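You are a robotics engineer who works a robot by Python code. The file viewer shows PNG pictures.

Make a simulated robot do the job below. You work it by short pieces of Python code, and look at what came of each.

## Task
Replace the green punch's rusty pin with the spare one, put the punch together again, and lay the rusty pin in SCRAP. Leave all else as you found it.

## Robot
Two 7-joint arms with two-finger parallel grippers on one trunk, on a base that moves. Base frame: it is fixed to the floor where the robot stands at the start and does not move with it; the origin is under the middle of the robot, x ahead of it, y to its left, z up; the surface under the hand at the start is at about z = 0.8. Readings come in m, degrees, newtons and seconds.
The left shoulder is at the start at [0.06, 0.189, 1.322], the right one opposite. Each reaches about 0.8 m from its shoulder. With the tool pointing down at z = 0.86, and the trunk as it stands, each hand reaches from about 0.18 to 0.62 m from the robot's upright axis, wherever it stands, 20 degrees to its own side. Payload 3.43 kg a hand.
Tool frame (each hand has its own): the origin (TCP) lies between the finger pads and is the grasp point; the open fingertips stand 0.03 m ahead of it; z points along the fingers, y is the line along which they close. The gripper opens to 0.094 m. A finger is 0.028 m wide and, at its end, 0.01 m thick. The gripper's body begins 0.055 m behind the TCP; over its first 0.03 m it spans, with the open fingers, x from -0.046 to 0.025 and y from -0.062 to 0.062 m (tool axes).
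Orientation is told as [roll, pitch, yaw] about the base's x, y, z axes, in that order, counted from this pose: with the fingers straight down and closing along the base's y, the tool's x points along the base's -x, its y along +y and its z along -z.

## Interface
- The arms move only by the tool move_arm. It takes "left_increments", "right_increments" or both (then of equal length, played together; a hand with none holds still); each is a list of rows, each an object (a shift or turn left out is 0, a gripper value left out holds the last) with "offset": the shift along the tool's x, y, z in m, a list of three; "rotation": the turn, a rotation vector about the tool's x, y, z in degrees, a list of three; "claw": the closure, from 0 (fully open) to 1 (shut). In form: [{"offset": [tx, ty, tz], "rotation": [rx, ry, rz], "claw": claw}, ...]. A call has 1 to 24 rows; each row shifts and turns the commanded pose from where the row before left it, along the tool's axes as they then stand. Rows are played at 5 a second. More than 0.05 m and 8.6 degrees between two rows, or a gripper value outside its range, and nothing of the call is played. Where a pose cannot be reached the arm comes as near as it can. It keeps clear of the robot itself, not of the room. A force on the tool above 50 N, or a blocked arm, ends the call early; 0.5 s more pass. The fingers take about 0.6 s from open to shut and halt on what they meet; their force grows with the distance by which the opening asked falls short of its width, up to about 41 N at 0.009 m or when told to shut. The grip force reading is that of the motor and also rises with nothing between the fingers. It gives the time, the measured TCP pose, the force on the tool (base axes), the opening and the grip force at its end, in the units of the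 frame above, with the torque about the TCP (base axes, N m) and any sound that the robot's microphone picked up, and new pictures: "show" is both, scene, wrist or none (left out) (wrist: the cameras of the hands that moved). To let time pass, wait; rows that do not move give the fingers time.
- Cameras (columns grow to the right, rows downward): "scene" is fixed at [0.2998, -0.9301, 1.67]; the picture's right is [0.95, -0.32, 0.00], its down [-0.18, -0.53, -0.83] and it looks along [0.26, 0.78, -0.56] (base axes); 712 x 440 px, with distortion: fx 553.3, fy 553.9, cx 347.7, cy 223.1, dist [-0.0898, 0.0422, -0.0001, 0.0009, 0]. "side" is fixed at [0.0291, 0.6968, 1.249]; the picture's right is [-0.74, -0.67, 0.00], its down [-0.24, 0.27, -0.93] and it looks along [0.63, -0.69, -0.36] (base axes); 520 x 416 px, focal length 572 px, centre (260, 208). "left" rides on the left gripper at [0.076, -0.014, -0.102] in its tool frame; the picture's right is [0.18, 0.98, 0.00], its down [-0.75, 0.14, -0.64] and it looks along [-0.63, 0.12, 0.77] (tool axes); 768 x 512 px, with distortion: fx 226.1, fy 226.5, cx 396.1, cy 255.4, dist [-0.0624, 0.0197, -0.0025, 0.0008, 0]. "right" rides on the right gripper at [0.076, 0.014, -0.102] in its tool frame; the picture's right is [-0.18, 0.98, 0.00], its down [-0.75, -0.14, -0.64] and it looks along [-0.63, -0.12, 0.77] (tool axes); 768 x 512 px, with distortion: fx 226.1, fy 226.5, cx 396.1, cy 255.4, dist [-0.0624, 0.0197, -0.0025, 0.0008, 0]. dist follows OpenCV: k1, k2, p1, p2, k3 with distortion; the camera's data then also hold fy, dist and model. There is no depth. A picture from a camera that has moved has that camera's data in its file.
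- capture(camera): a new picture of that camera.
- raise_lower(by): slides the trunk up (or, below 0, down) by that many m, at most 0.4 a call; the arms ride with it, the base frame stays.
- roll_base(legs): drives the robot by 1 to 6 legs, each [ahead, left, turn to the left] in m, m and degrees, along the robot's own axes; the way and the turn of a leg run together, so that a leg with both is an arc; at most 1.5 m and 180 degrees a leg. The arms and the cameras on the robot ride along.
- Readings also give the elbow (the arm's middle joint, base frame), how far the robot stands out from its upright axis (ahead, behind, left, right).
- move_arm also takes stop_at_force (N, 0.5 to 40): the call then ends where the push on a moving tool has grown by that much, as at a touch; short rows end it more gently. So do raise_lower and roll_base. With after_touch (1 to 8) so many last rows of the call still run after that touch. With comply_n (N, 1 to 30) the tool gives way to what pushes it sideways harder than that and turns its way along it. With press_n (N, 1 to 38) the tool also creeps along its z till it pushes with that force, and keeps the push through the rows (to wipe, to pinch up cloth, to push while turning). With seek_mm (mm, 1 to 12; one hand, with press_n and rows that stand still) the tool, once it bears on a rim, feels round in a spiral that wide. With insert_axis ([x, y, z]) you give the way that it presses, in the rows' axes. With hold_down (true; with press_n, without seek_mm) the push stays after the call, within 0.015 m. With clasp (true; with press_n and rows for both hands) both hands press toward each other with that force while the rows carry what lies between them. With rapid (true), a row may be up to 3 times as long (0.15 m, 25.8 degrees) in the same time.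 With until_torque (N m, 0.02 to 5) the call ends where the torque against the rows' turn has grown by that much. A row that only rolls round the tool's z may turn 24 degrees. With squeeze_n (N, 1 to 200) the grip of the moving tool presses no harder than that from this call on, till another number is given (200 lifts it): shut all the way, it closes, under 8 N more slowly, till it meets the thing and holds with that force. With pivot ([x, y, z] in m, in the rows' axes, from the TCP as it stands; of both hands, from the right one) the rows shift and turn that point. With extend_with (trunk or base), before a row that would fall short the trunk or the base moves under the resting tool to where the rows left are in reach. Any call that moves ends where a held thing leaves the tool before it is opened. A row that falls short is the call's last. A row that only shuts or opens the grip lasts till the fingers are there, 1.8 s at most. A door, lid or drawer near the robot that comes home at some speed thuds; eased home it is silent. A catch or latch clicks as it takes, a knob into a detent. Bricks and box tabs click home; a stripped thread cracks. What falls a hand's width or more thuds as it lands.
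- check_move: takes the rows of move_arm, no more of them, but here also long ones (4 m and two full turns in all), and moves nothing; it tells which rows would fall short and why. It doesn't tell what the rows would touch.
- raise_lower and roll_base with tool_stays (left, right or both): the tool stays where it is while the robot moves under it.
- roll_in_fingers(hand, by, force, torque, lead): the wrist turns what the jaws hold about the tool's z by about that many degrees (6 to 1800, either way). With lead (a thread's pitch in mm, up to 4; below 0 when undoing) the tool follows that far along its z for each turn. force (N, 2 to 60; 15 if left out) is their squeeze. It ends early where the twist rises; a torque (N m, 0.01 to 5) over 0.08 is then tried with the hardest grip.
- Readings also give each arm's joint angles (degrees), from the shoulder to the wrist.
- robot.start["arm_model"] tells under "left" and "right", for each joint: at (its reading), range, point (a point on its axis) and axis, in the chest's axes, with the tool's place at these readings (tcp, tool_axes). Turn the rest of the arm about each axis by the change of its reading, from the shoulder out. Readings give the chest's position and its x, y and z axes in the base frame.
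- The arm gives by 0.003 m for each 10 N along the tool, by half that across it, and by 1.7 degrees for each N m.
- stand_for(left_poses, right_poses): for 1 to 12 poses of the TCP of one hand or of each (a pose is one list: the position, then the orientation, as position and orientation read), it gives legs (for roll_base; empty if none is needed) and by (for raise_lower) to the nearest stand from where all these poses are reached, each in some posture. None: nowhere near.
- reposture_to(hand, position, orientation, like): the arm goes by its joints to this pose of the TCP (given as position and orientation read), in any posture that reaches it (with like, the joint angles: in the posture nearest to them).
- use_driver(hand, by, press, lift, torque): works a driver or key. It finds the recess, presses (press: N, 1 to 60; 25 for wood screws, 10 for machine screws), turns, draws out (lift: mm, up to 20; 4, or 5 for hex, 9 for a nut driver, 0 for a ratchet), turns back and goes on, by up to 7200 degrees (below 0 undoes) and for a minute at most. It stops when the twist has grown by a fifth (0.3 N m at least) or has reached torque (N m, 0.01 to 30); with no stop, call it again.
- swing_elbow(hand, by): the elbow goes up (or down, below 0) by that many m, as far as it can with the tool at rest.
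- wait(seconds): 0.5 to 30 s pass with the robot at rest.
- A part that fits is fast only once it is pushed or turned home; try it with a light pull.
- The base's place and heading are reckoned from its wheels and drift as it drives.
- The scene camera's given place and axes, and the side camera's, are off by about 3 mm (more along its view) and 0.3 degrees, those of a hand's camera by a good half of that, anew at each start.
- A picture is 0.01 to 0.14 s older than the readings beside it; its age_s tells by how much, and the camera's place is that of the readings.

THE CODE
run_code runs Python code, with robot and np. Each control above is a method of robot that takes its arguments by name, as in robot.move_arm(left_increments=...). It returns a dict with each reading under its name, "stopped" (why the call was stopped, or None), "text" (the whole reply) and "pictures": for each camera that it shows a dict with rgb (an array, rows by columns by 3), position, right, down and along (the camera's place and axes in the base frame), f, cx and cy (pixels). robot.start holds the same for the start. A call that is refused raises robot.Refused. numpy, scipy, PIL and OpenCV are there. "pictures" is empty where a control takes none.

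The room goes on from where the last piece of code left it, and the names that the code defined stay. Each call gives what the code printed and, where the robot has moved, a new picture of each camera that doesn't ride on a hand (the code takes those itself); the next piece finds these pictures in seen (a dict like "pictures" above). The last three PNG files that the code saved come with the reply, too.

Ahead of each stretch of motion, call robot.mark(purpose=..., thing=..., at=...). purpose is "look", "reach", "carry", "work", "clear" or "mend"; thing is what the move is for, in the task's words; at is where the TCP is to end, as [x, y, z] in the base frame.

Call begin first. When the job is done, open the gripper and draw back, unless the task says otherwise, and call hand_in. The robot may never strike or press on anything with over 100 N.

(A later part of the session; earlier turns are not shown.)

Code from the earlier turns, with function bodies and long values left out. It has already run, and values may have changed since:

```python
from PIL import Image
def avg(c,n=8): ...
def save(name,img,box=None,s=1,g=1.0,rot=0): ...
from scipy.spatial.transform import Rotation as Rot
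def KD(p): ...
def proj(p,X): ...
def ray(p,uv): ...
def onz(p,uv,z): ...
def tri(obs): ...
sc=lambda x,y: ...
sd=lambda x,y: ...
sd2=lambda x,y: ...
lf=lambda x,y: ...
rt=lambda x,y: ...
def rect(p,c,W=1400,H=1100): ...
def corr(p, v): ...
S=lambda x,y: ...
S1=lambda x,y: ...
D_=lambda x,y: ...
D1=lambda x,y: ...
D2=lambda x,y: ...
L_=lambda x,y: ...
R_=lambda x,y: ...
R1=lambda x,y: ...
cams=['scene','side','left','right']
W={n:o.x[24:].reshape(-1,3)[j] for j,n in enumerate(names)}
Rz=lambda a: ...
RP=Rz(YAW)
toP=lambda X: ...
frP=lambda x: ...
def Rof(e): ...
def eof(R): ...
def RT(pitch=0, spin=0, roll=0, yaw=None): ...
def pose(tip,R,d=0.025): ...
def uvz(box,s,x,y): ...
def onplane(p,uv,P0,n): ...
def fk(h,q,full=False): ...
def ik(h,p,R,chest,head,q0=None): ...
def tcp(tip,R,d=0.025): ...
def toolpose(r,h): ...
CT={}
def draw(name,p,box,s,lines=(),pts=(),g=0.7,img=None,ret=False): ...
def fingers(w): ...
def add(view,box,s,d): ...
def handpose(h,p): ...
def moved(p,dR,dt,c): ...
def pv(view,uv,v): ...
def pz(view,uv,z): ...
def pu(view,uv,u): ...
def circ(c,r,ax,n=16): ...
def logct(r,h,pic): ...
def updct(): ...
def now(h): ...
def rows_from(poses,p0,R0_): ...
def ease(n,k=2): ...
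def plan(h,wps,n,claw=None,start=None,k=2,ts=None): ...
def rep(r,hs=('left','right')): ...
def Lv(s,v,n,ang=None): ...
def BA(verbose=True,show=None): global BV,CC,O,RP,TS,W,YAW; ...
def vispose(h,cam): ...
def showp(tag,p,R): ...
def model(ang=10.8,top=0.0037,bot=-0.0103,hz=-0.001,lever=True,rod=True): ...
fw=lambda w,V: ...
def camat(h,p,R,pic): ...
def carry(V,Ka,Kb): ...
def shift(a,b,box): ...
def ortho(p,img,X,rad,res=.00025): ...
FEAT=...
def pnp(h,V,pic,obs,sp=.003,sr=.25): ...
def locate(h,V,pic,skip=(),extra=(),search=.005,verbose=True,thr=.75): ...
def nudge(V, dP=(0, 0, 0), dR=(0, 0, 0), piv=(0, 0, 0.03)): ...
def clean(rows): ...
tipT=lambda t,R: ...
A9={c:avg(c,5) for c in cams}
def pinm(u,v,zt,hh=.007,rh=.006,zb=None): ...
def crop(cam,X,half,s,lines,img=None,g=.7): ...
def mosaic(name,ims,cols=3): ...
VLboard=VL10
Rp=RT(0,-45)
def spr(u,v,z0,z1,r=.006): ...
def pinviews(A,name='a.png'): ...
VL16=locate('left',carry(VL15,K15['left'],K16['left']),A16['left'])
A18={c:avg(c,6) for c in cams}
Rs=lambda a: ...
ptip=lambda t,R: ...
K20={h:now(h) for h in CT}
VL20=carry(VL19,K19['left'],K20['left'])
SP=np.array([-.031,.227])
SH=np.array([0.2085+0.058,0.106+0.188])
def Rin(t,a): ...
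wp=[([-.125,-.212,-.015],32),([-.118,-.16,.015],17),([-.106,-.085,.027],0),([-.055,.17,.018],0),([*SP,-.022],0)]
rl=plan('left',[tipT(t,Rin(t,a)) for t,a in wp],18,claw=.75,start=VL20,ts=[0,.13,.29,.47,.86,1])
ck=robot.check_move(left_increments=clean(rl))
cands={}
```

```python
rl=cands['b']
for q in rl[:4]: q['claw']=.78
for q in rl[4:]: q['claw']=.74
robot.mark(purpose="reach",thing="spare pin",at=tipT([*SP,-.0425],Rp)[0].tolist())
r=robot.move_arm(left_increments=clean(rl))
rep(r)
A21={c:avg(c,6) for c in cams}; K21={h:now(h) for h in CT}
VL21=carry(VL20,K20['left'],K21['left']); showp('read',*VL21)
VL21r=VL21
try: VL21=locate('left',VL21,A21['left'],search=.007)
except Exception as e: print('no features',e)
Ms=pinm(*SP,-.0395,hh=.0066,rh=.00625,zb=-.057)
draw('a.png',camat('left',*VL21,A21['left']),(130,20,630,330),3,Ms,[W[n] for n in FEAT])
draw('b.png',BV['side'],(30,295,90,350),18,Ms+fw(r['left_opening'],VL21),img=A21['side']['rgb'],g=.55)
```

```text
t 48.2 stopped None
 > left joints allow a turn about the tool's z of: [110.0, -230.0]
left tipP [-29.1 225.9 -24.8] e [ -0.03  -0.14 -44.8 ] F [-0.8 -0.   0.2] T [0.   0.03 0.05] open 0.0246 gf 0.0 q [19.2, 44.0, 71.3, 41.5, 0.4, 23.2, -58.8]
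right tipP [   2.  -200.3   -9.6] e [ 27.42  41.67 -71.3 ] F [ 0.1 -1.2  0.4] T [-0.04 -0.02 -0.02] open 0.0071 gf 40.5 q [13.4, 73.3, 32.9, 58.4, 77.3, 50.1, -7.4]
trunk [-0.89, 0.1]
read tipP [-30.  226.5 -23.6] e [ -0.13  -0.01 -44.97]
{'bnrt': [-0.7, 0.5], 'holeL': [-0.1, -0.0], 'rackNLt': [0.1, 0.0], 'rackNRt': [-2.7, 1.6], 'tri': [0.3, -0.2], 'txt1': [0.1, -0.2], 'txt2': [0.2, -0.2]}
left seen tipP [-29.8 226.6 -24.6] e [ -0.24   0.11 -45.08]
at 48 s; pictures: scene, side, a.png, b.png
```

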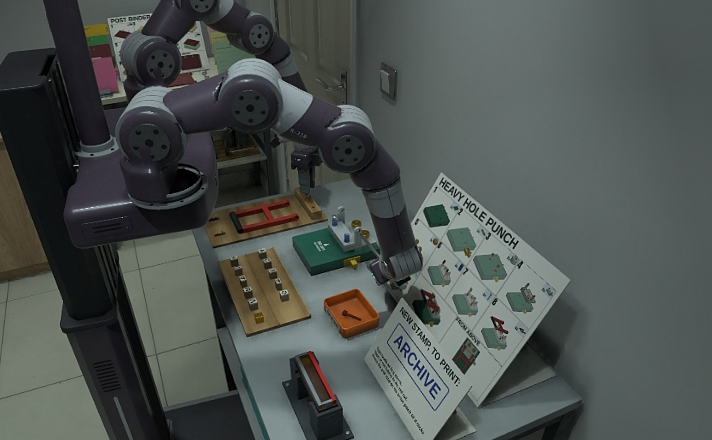

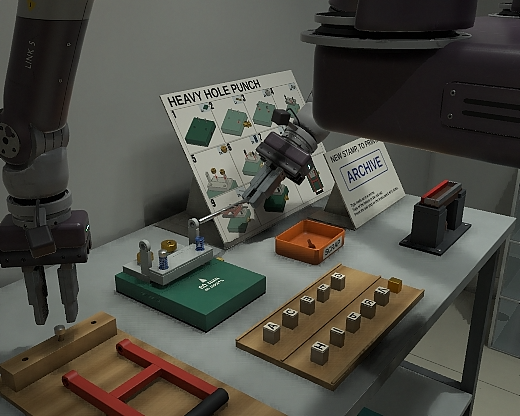

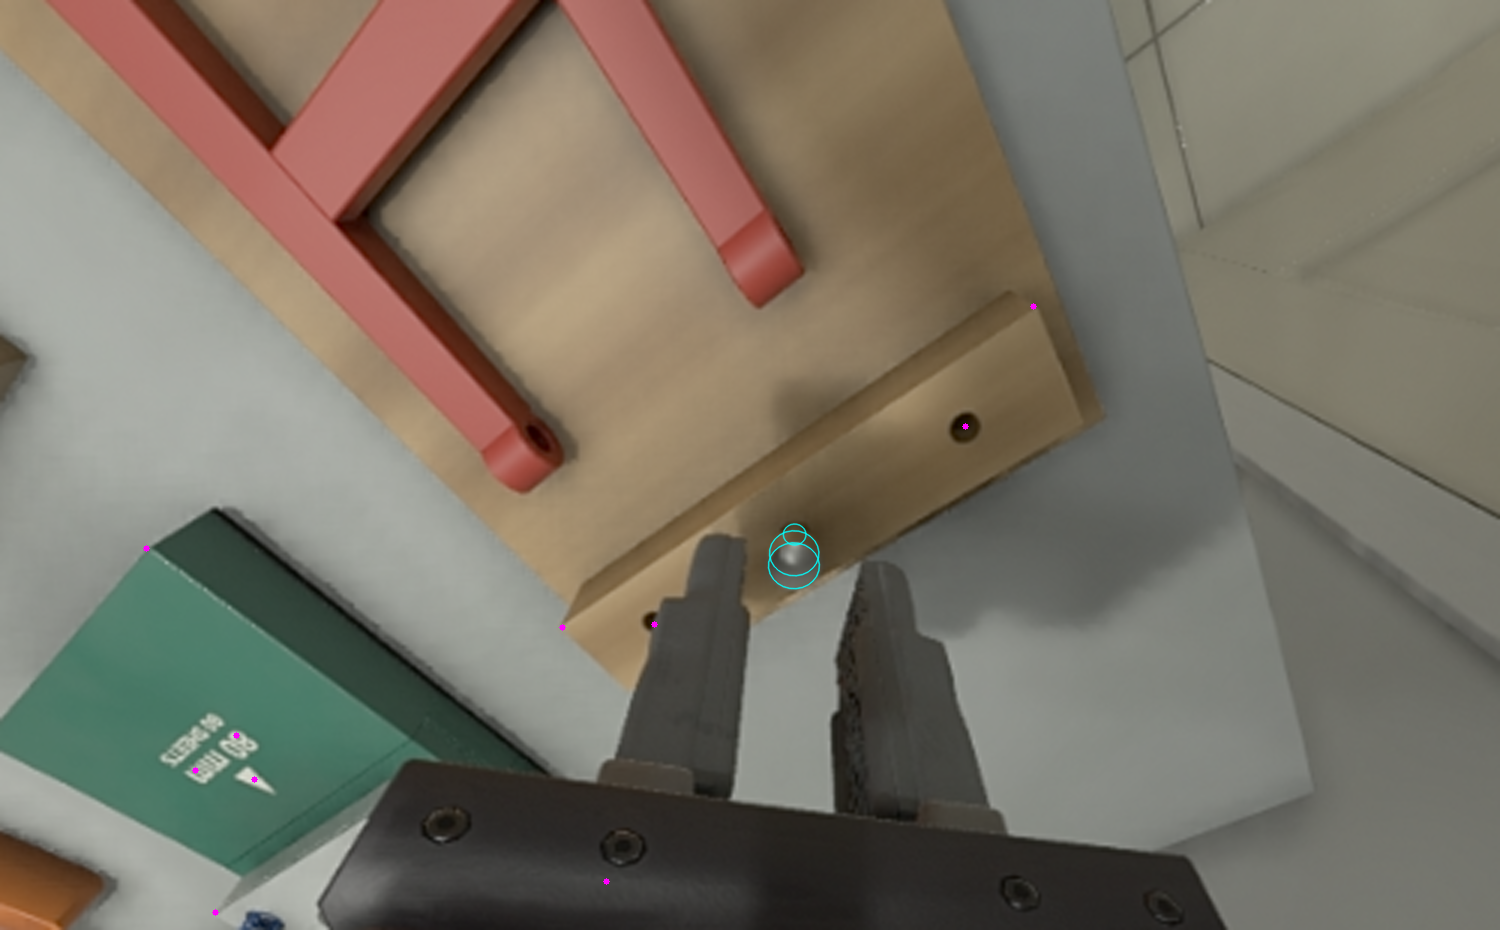

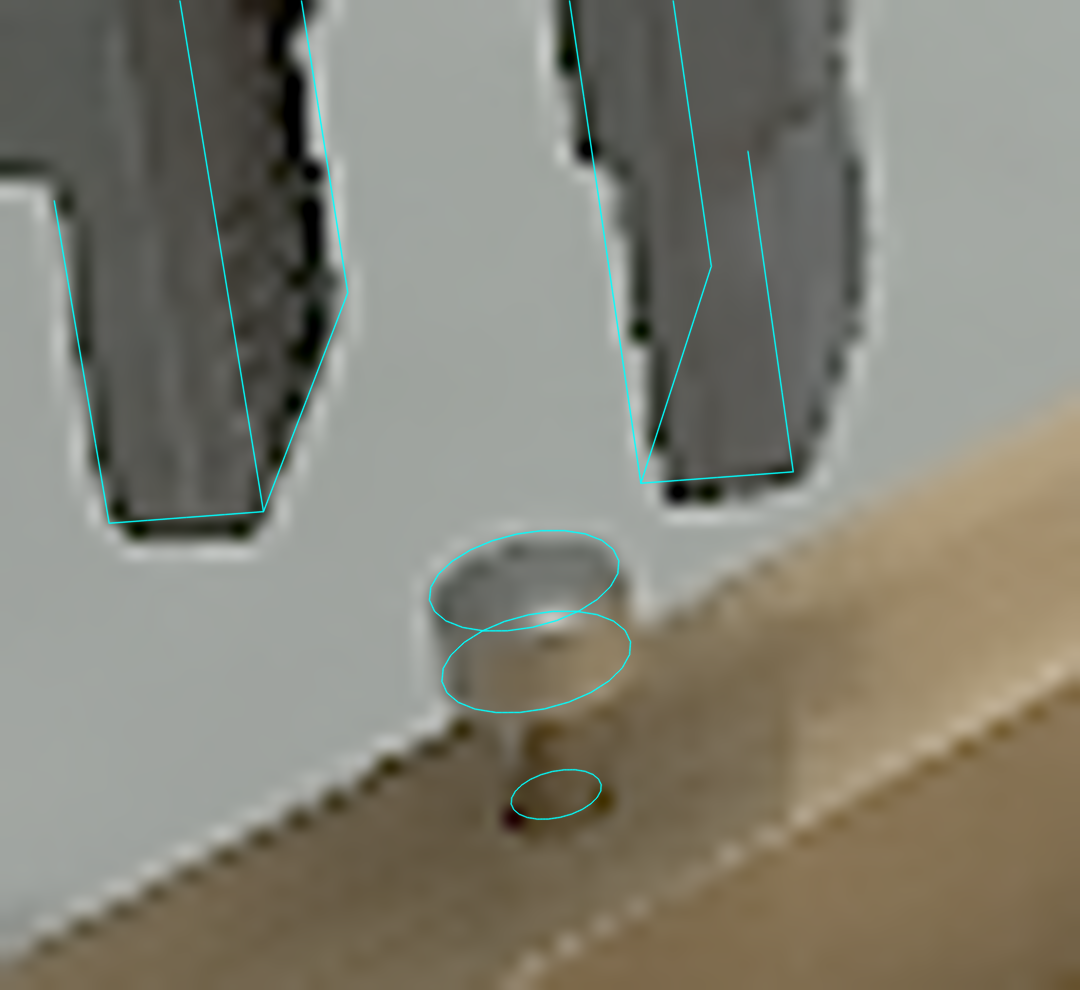

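```python
g=tipT([SP[0]-.0003,SP[1]+.0003,-.043],Rp)
rl=plan('left',[g],4,claw=.77,start=VL21,k=1)+[{'claw':.77},{'claw':.86},{'claw':.93}]
r=robot.move_arm(left_increments=clean(rl[:4])+rl[4:])
rep(r,['left'])
A22={c:avg(c,5) for c in ['left','side']}; K22={h:now(h) for h in CT}
VL22=locate('left',carry(VL21,K21['left'],K22['left']),A22['left'])
if r['left_opening']>0.011:
    robot.mark(purpose="carry",thing="spare pin",at=VL16[0].tolist())
    ps=[(*nudge(VL22,(0,0,d)),None) for d in [3,9,17,26,34,39]]
    r=robot.move_arm(left_increments=clean(rows_from(ps,*VL22)))
    rep(r,['left'])
    A23={c:avg(c,5) for c in ['left','side']}; K23={h:now(h) for h in CT}
    VL23=locate('left',carry(VL22,K22['left'],K23['left']),A23['left'])
    ims=[draw(None,A['left'],(372,180,422,240),10,[],g=.5,ret=True) for A in (A18,A22,A23)]
    Image.fromarray(np.concatenate(ims,1)).save('a.png')
    ims=[draw(None,BV['side'],(25,280,90,350),11,[np.array([frP([*SP,-.057]),frP([*SP,0.01])])],img=A['side']['rgb'],g=.55,ret=True) for A in (A22,A23)]
    Image.fromarray(np.concatenate(ims,1)).save('b.png')
```

```text
left rows 4 max step 0.0062 0.09
t 50.1 stopped None
 > left_mean force: [0.11, -0.15, 0.01]
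 > right_mean force: [0.17, 0.07, 0.12]
 > left joints allow a turn about the tool's z of: [110.0, -230.0]
left tipP [-31.9 227.4 -44.4] e [ -0.04  -0.44 -44.74] F [1.3 0.6 0.2] T [ 0.01  0.01 -0.01] open 0.0118 gf 24.6 q [19.5, 48.6, 70.0, 39.2, 1.1, 22.0, -59.9]
trunk [-0.89, 0.1]
{'bnrt': [-0.7, 0.5], 'holeL': [-0.3, -0.2], 'holeR': [-0.1, 0.5], 'rackNLt': [0.3, 0.0], 'rackNRt': [-2.7, 1.5], 'tri': [0.4, -0.2], 'txt1': [0.2, -0.4], 'txt2': [0.2, -0.3]}
left seen tipP [-30.8 227.1 -43.1] e [ -0.2    0.04 -45.12]
t 51.6 stopped None
 > left joints allow a turn about the tool's z of: [110.0, -230.0]
left tipP [-31.7 226.8  -4.9] e [  0.03  -0.4  -44.74] F [ 0.7 -0.9 -0.3] T [-0.01 -0.01 -0.02] open 0.0118 gf 23.8 q [19.4, 38.9, 72.4, 45.0, 1.1, 23.5, -59.7]
trunk [-0.89, 0.1]
{'bnrt': [-1.0, 1.6], 'hnr': [-0.4, -0.7], 'A': [0.1, 0.5], 'C': [0.1, -0.1], 'E': [-0.1, 0.1], 'holeL': [-0.0, -0.1], 'holeR': [0.3, 0.4], 'rackNLt': [0.1, -0.3], 'rackNRt': [-1.8, 1.2], 'tri': [0.1, -0.2], 'txt1': [0.1, -0.3], 'txt2': [-0.0, -0.2]}
left seen tipP [-31.  226.2  -4.2] e [ -0.12   0.03 -45.05]
at 52 s; pictures: scene, side, a.png, b.png
```

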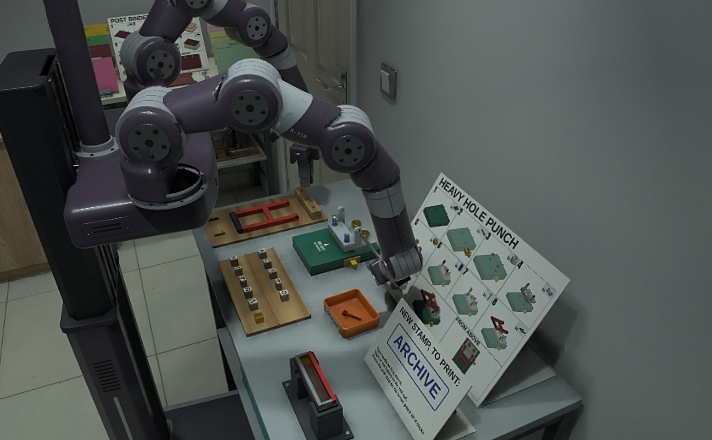

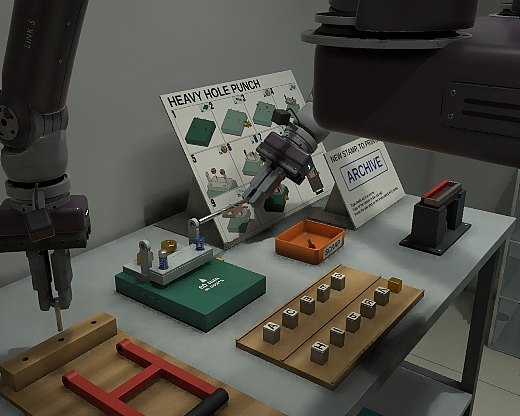

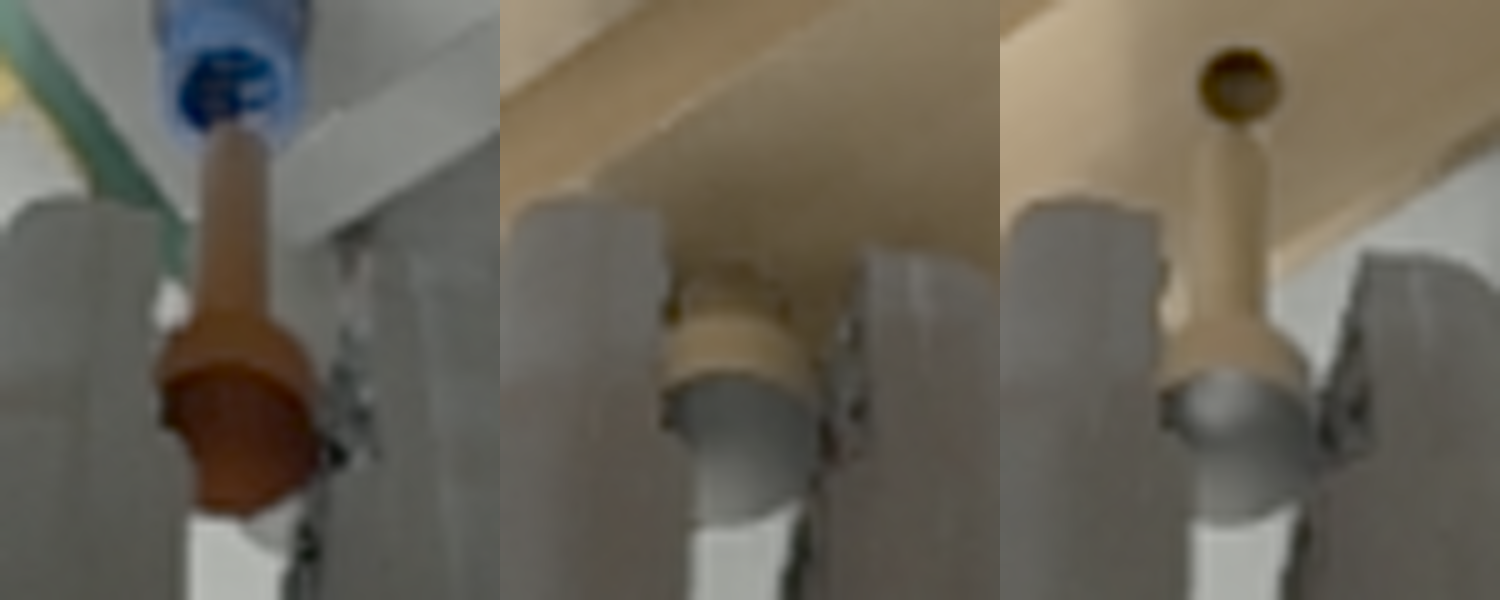

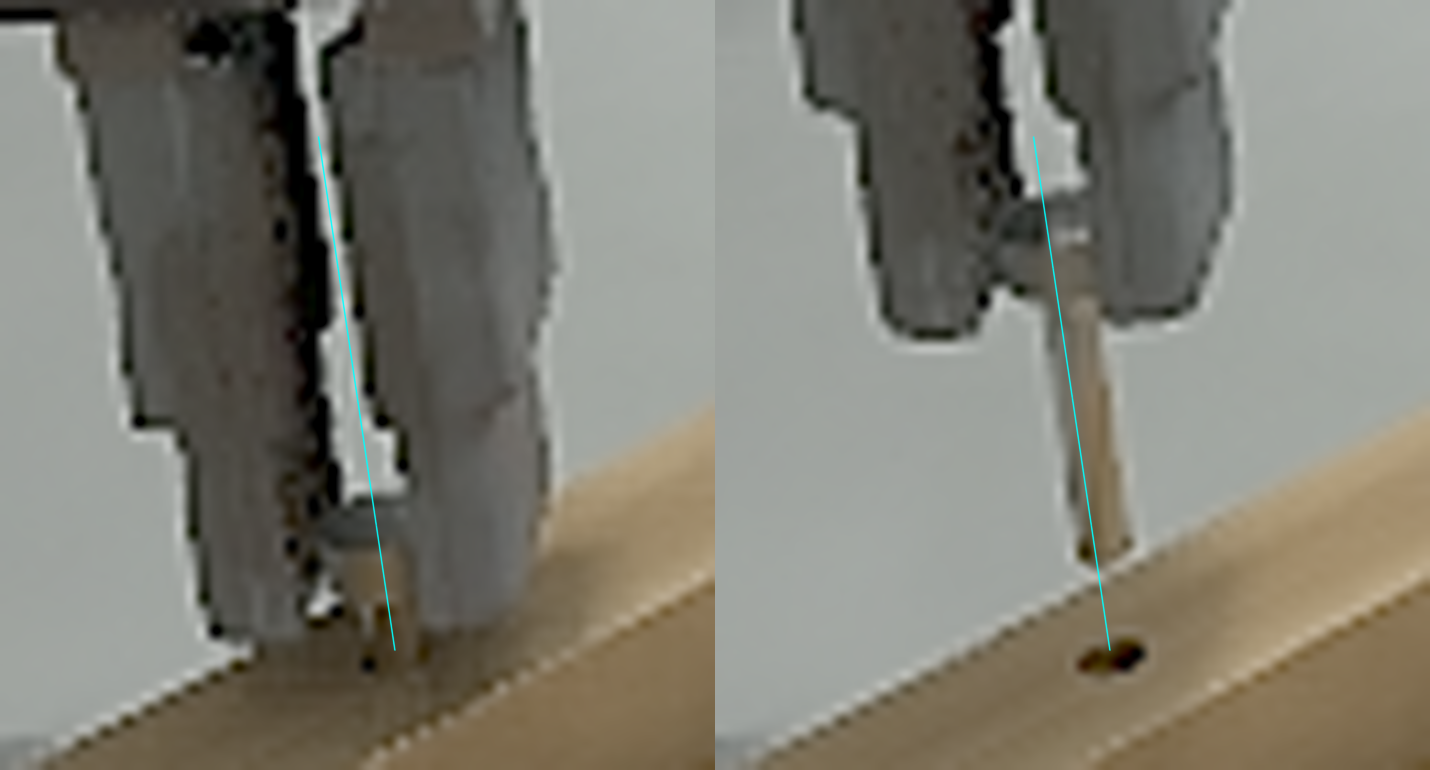

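```python
rl=plan('left',[tipT([-.034,.125,.056],Rp),tipT([-.028,-.005,.06],Rp),tipT([-.0243,-.0395,.035],Rp)],10,start=VL23,ts=[0,.38,.8,1])
ck=robot.check_move(left_increments=clean(rl)); print(ck['text'])
if 'every row' in ck['text']:
    r=robot.move_arm(left_increments=clean(rl))
    rep(r)
    A24={c:avg(c,6) for c in cams}; K24={h:now(h) for h in CT}
    VL24=locate('left',carry(VL23,K23['left'],K24['left']),A24['left'])
    ims=[draw(None,A['left'],(372,160,422,240),10,[],g=.5,ret=True) for A in (A18,A24)]+[draw(None,BV['side'],(188,200,212,250),16,[],img=A['side']['rgb'],g=.45,ret=True) for A in (A18,A24)]
    Image.fromarray(np.concatenate(ims,1)).save('a.png')
    ims=[draw(None,BV['scene'],(332,210,362,250),20,[],img=A['scene']['rgb'],g=.6,ret=True) for A in (A18,A24)]
    Image.fromarray(np.concatenate(ims,1)).save('b.png')
```

```text
left rows 10 max step 0.0425 0.04
every row is in reach
t 54.2 stopped None
 > left joints allow a turn about the tool's z of: [150.0, -190.0]
left tipP [-23.6 -40.   34.7] e [  0.58  -0.42 -44.78] F [-0.4  0.3 -0.1] T [-0.   -0.01  0.01] open 0.0118 gf 24.1 q [-19.9, 36.9, 66.8, 45.2, -0.5, 30.4, -19.0]
right tipP [   1.5 -200.6   -8.7] e [ 27.47  41.65 -71.22] F [ 0.6  1.  -0.8] T [-0.07 -0.02  0.  ] open 0.0071 gf 40.8 q [13.4, 72.7, 33.1, 58.9, 77.3, 50.1, -7.4]
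trunk [-0.89, 0.1]
{'nutL': [0.1, -0.1], 'nutR': [0.4, 0.2], 'bnrt': [-0.0, -0.3], 'bflt': [-0.3, 0.1], 'G': [-0.0, 0.2], 'tri': [-0.1, -0.0], 'txt1': [0.1, 0.0], 'txt2': [-0.0, -0.2]}
left seen tipP [-24.1 -38.5  34.6] e [  0.45  -0.03 -44.76]
at 54 s; pictures: scene, side, a.png, b.png
```

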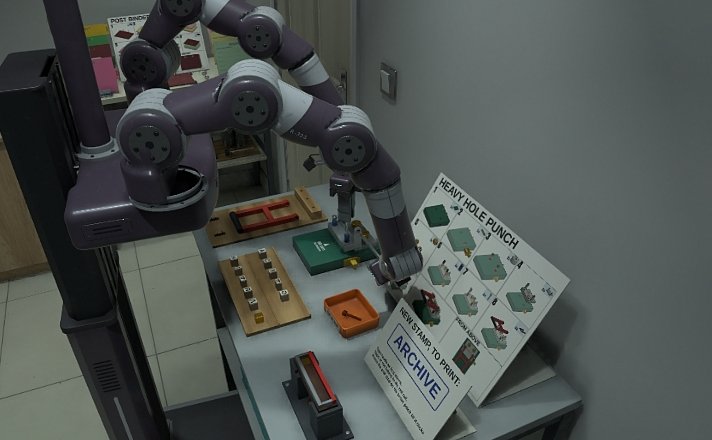

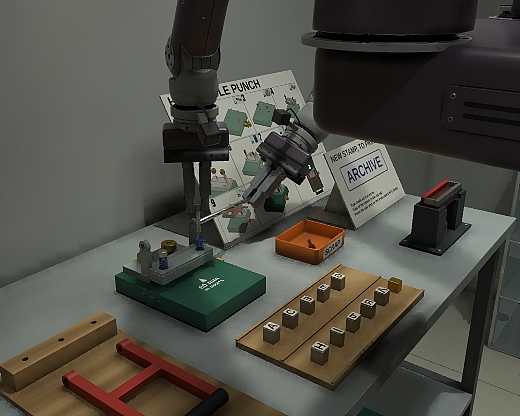

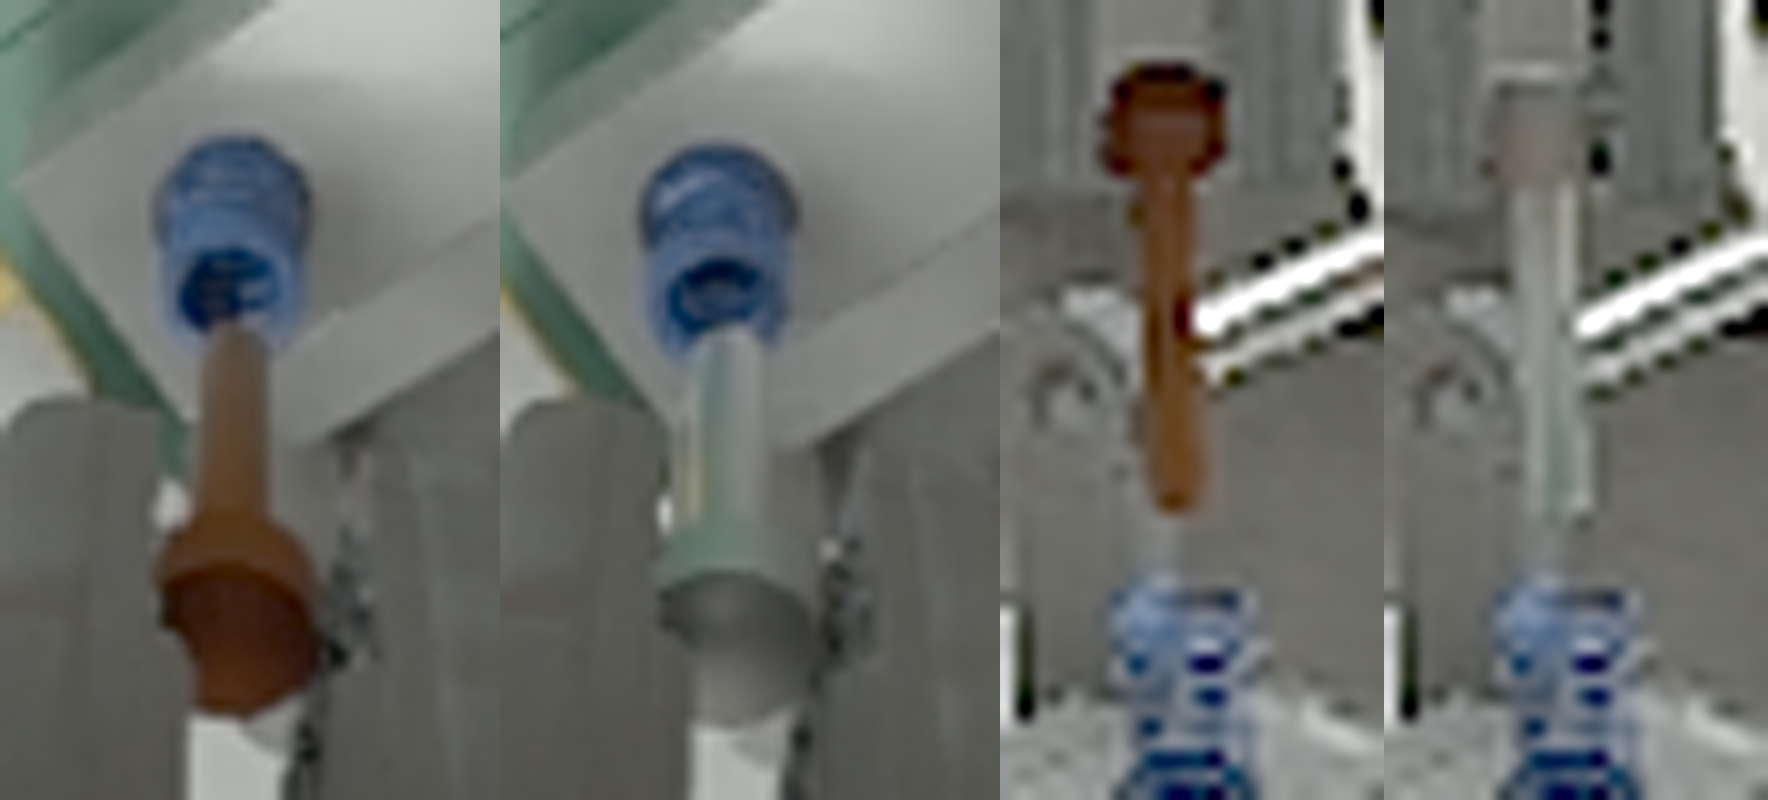

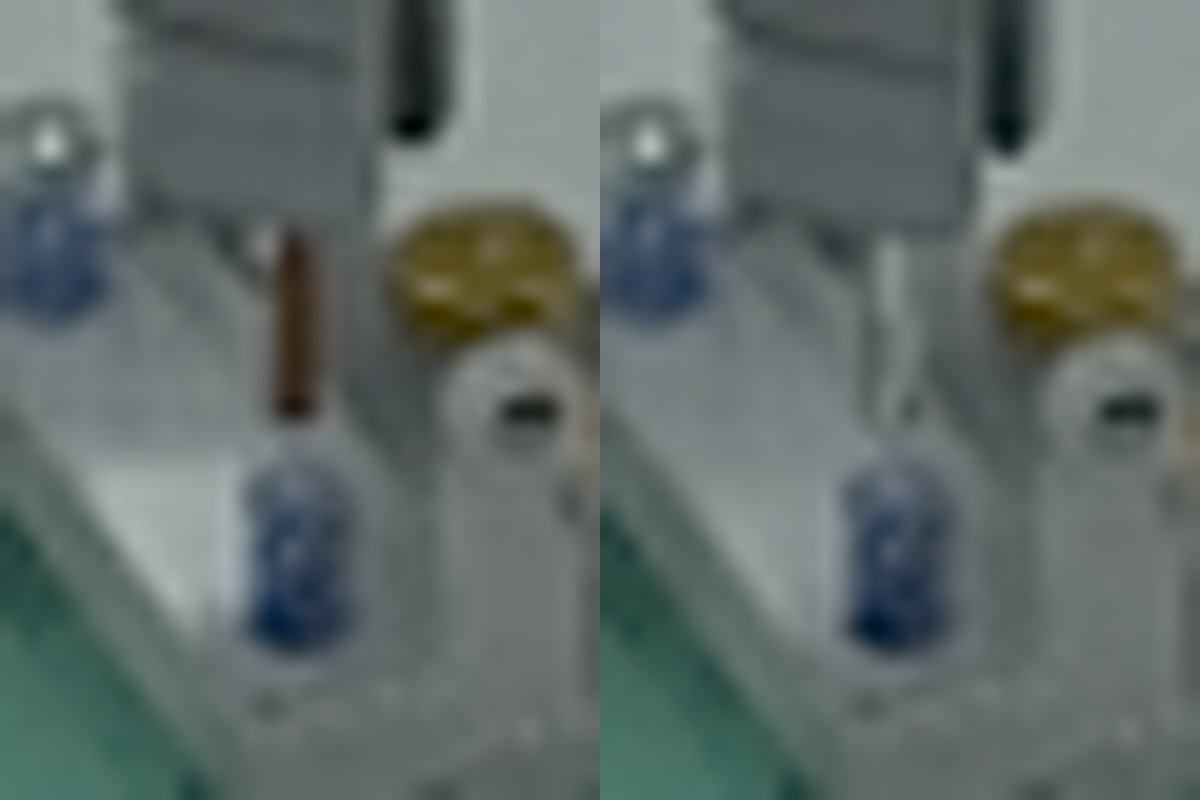

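```python
Rq=RT(0,-44.75)
ps=[(*tipT([-.0242,-.0396,z],Rq),None) for z in [.032,.028,.024,.021]]
r=robot.move_arm(left_increments=clean(rows_from(ps,*VL24)),stop_at_force=3)
rep(r,['left'])
A25={c:avg(c,6) for c in ['left','right','side']}; K25={h:now(h) for h in CT}
VL25=locate('left',carry(VL24,K24['left'],K25['left']),A25['left'])
def pinviews(A,name='a.png'):
    ims=[draw(None,A['left'],(372,170,422,240),10,[],g=.5,ret=True),draw(None,BV['side'],(186,205,214,255),14,[],img=A['side']['rgb'],g=.45,ret=True),draw(None,A['right'],(305,0,360,50),14,[],g=.6,ret=True)]
    Image.fromarray(np.concatenate(ims,1)).save(name)
pinviews(A25)
```

```text
t 55.9 stopped None
 > left joints allow a turn about the tool's z of: [150.0, -190.0]
left tipP [-23.8 -38.9  21.5] e [ -0.03  -0.55 -44.61] F [-0.5  0.1 -0.3] T [ 0.02 -0.01  0.  ] open 0.0118 gf 23.9 q [-19.7, 39.7, 66.2, 43.9, 0.5, 29.6, -20.0]
trunk [-0.89, 0.1]
{'nutL': [0.2, 0.3], 'nutR': [0.1, 0.2], 'bnrt': [-0.1, -0.1], 'bflt': [-0.2, -0.2], 'G': [0.1, -0.1], 'tri': [-0.0, -0.1], 'txt1': [-0.1, -0.1], 'txt2': [-0.0, 0.0]}
left seen tipP [-24.9 -38.7  21.7] e [  0.06  -0.26 -44.77]
at 56 s; pictures: scene, side, a.png
```

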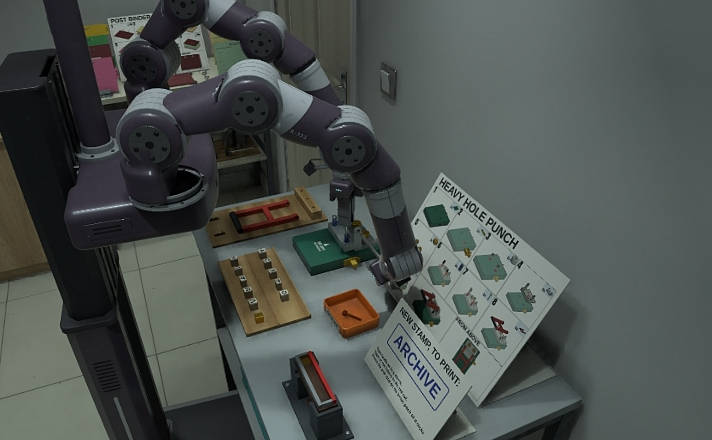

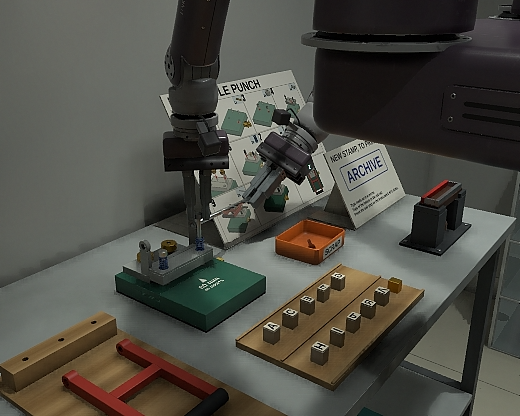

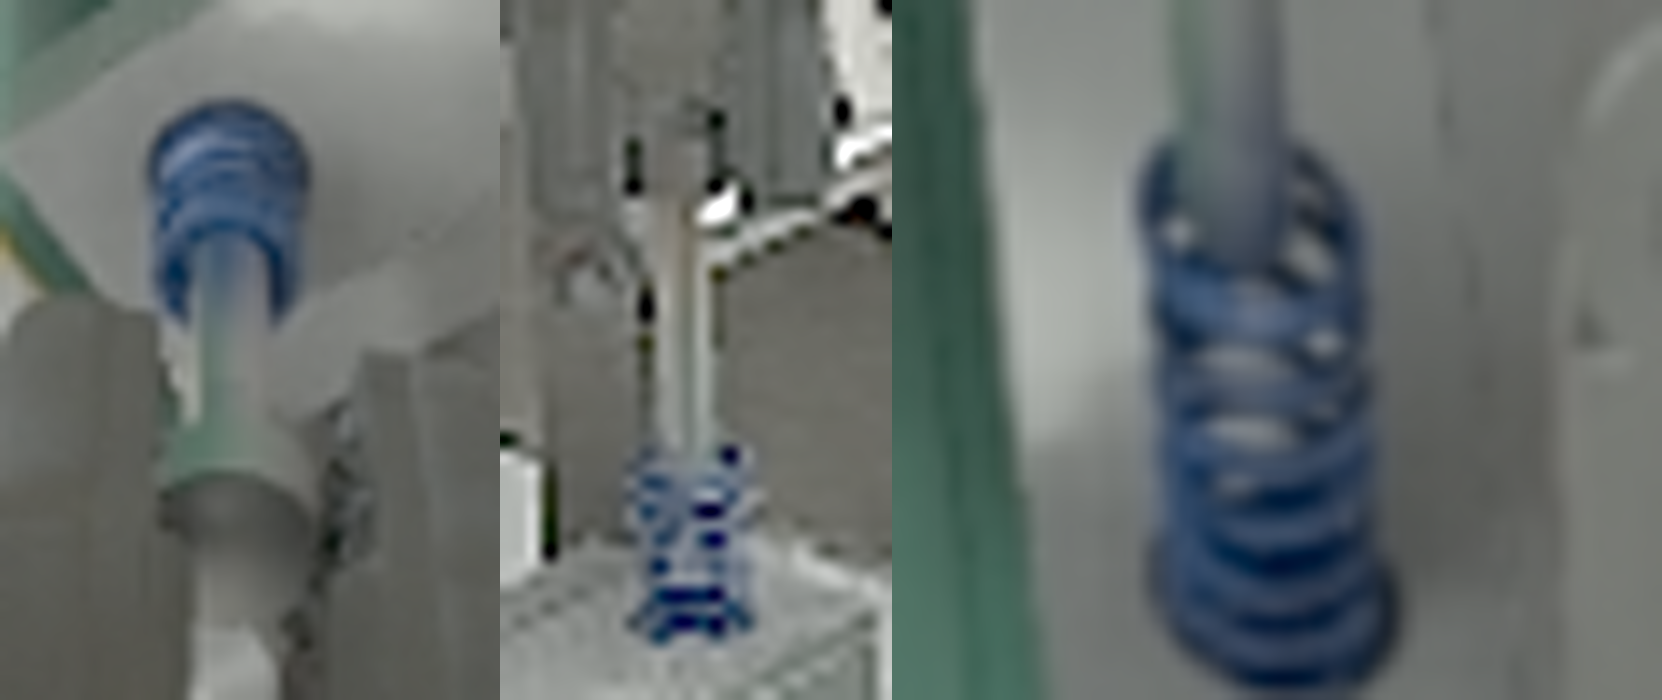

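```python
robot.mark(purpose="work",thing="spare pin",at=tipT([-.024,-.0397,-.0125],Rq)[0].tolist())
ps=[(*nudge(VL25,(.8,-.9,-d)),None) for d in [4,9,14,18,21,24,28,31,33,34.5,35.7,36.9]]
r=robot.move_arm(left_increments=clean(rows_from(ps,*VL25)),stop_at_force=5)
rep(r,['left'])
A26={c:avg(c,6) for c in ['left','right','side']}; K26={h:now(h) for h in CT}
VL26=locate('left',carry(VL25,K25['left'],K26['left']),A26['left'])
pinviews(A26)
```

```text
t 59.1 stopped stopped in row 12 (left hand): the force on the tool changed by as much as was asked; the commanded pose now lies on the row's line, as far along as the tool got
 > left joints allow a turn about the tool's z of: [150.0, -190.0]
 > stopped in row 12 (left hand): the force on the tool changed by as much as was asked; the commanded pose now lies on the row's line, as far along as the tool got
left tipP [-22.3 -41.3 -13.8] e [  0.03  -0.47 -44.63] F [-0.2  0.5 -0.4] T [0.05 0.03 0.02] open 0.0118 gf 24.2 q [-19.8, 48.0, 63.7, 39.7, 0.4, 28.0, -19.8]
trunk [-0.89, 0.1]
{'nutL': [-0.0, -0.1], 'nutR': [0.3, 0.1], 'bnrt': [0.1, 0.1], 'bflt': [-5.2, 0.9], 'tri': [-0.2, -0.1], 'txt1': [0.0, -0.1], 'txt2': [-0.0, -0.0]}
left seen tipP [-23.8 -40.  -12.3] e [  0.21  -0.26 -44.82]
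at 59 s; pictures: scene, side, a.png
```

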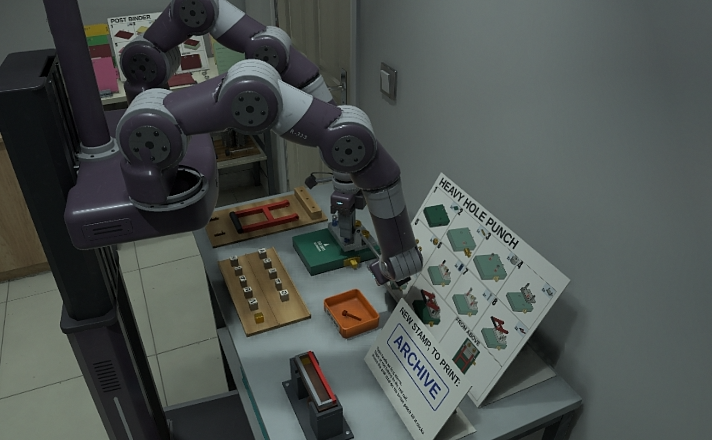

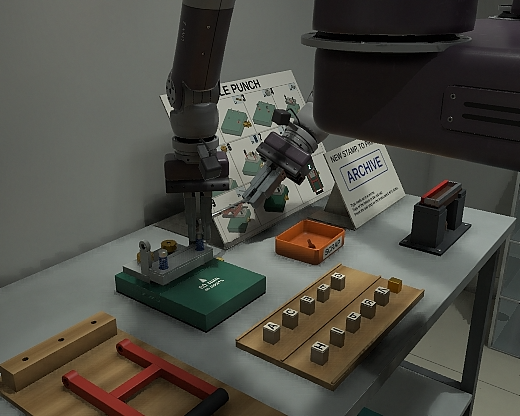

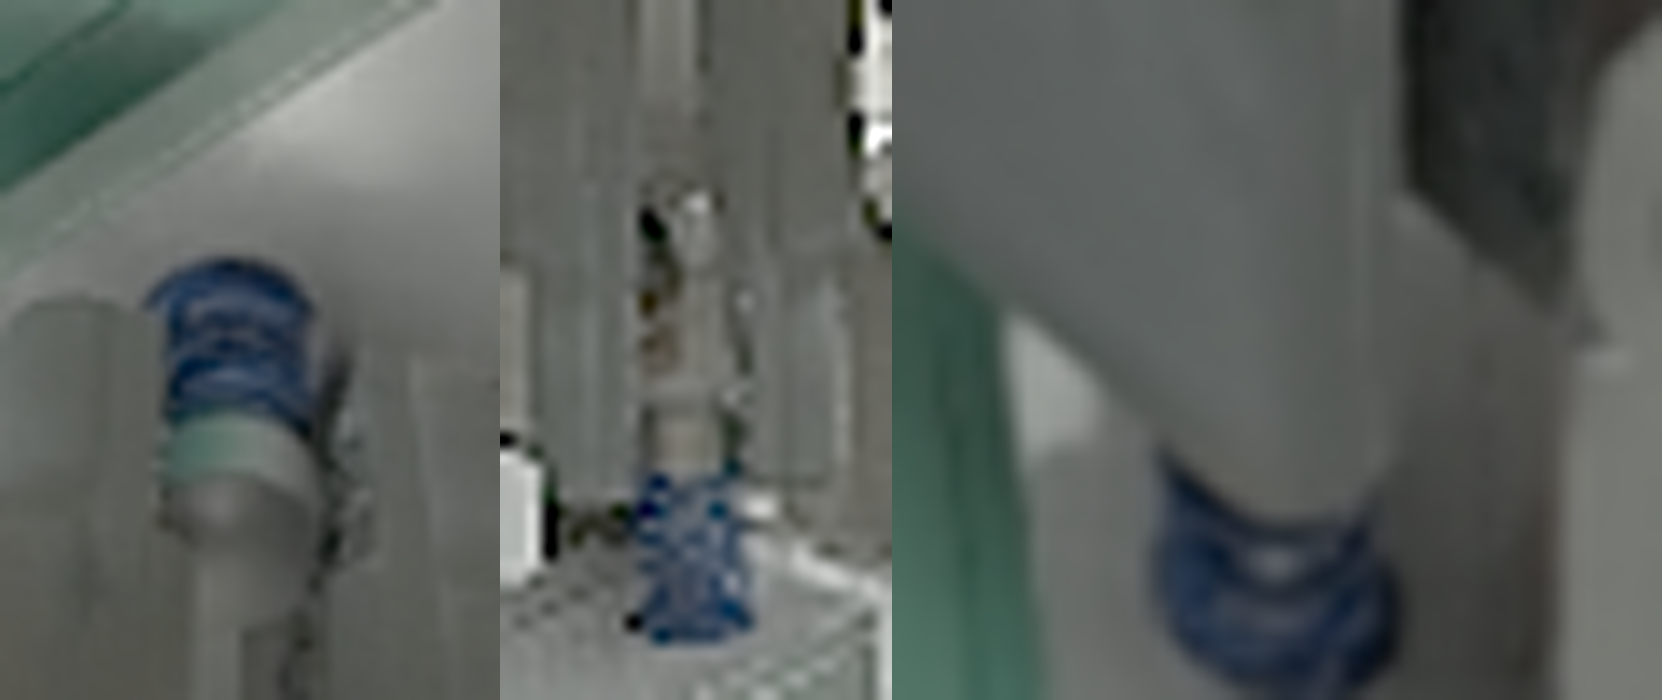

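```python
robot.mark(purpose="clear",thing="spare pin",at=(VL26[0]+[0,0,.03]).tolist())
r=robot.move_arm(left_increments=[{'claw':.84},{'claw':.78}])
K27=now('left'); A27={'left':avg('left',4)}
VL27=locate('left',carry(VL26,K26['left'],K27),A27['left'])
tb=toP(VLboard[0]+VLboard[1][:,2]*.03); print(tb,eof(RP.T@VLboard[1]))
Rb2=RT(0,-90.15)
rl=plan('left',[tipT([-.024,-.0398,.013],Rq),tipT([-.06,.01,.032],RT(0,-54)),tipT([-.138,.175,.005],RT(0,-83)),tipT([tb[0],tb[1],-.06],Rb2)],14,claw=[.78]*3+[.7]*11,start=VL27,ts=[0,.14,.32,.74,1])
ck=robot.check_move(left_increments=clean(rl)); print(ck['text'])
if 'every row' in ck['text']:
    robot.mark(purpose="reach",thing="green punch's lever",at=VLboard[0].tolist())
    r=robot.move_arm(left_increments=clean(rl))
    rep(r)
    A28={c:avg(c,6) for c in cams}; K28={h:now(h) for h in CT}
    VL28=carry(VL27,K27,K28['left']); showp('read',*VL28)
    VL28=locate('left',VL28,A28['left'],skip=['bflt'])
    save('a.png',A28['left']['rgb'],(150,60,720,330),s=2.7,g=.7)
    ims=[draw(None,BV['side'],(130,210,220,285),9,[],img=A['side']['rgb'],g=.55,ret=True) for A in (A9,A28)]
    Image.fromarray(np.concatenate(ims,1)).save('b.png')
    ims=[draw(None,A['right'],(300,0,400,70),8,[],g=.6,ret=True) for A in (A9,A28)]
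    Image.fromarray(np.concatenate(ims,1)).save('c.png')
```

```text
{'nutL': [-0.0, -0.2], 'bnrt': [-0.1, 0.2], 'bflt': [-5.1, 1.1], 'tri': [0.1, -0.1], 'txt1': [0.1, -0.1], 'txt2': [0.1, -0.1]}
left seen tipP [-23.4 -39.8 -11.9] e [  0.24  -0.22 -44.81]
[-0.1548  0.2158 -0.0795] [  0.1256  -0.2937 -90.1579]
left rows 14 max step 0.0417 5.75
every row is in reach
t 63.1 stopped None
 > left joints allow a turn about the tool's z of: [220.0, -360.0]
left tipP [-157.4  214.8  -62.7] e [ -0.07  -0.47 -89.96] F [ 0.1 -0.9 -0.1] T [0.01 0.02 0.  ] open 0.0287 gf 0.0 q [23.6, 36.7, 86.0, 55.0, 9.4, 2.5, -117.5]
right tipP [   1.9 -200.4  -10.4] e [ 27.5   41.7  -71.16] F [-0.6  0.3 -0.8] T [-0.07 -0.    0.01] open 0.0071 gf 40.9 q [13.4, 73.0, 33.0, 58.7, 77.3, 50.2, -7.3]
trunk [-0.89, 0.1]
read tipP [-158.6  217.4  -59.9] e [ -0.12  -0.22 -90.15]
{'holeL': [-0.1, -0.0], 'holeR': [0.2, 0.0]}
left seen tipP [-153.7  216.1  -61.6] e [ -0.14  -0.34 -90.02]
at 63 s; pictures: scene, side, a.png, b.png, c.png
```

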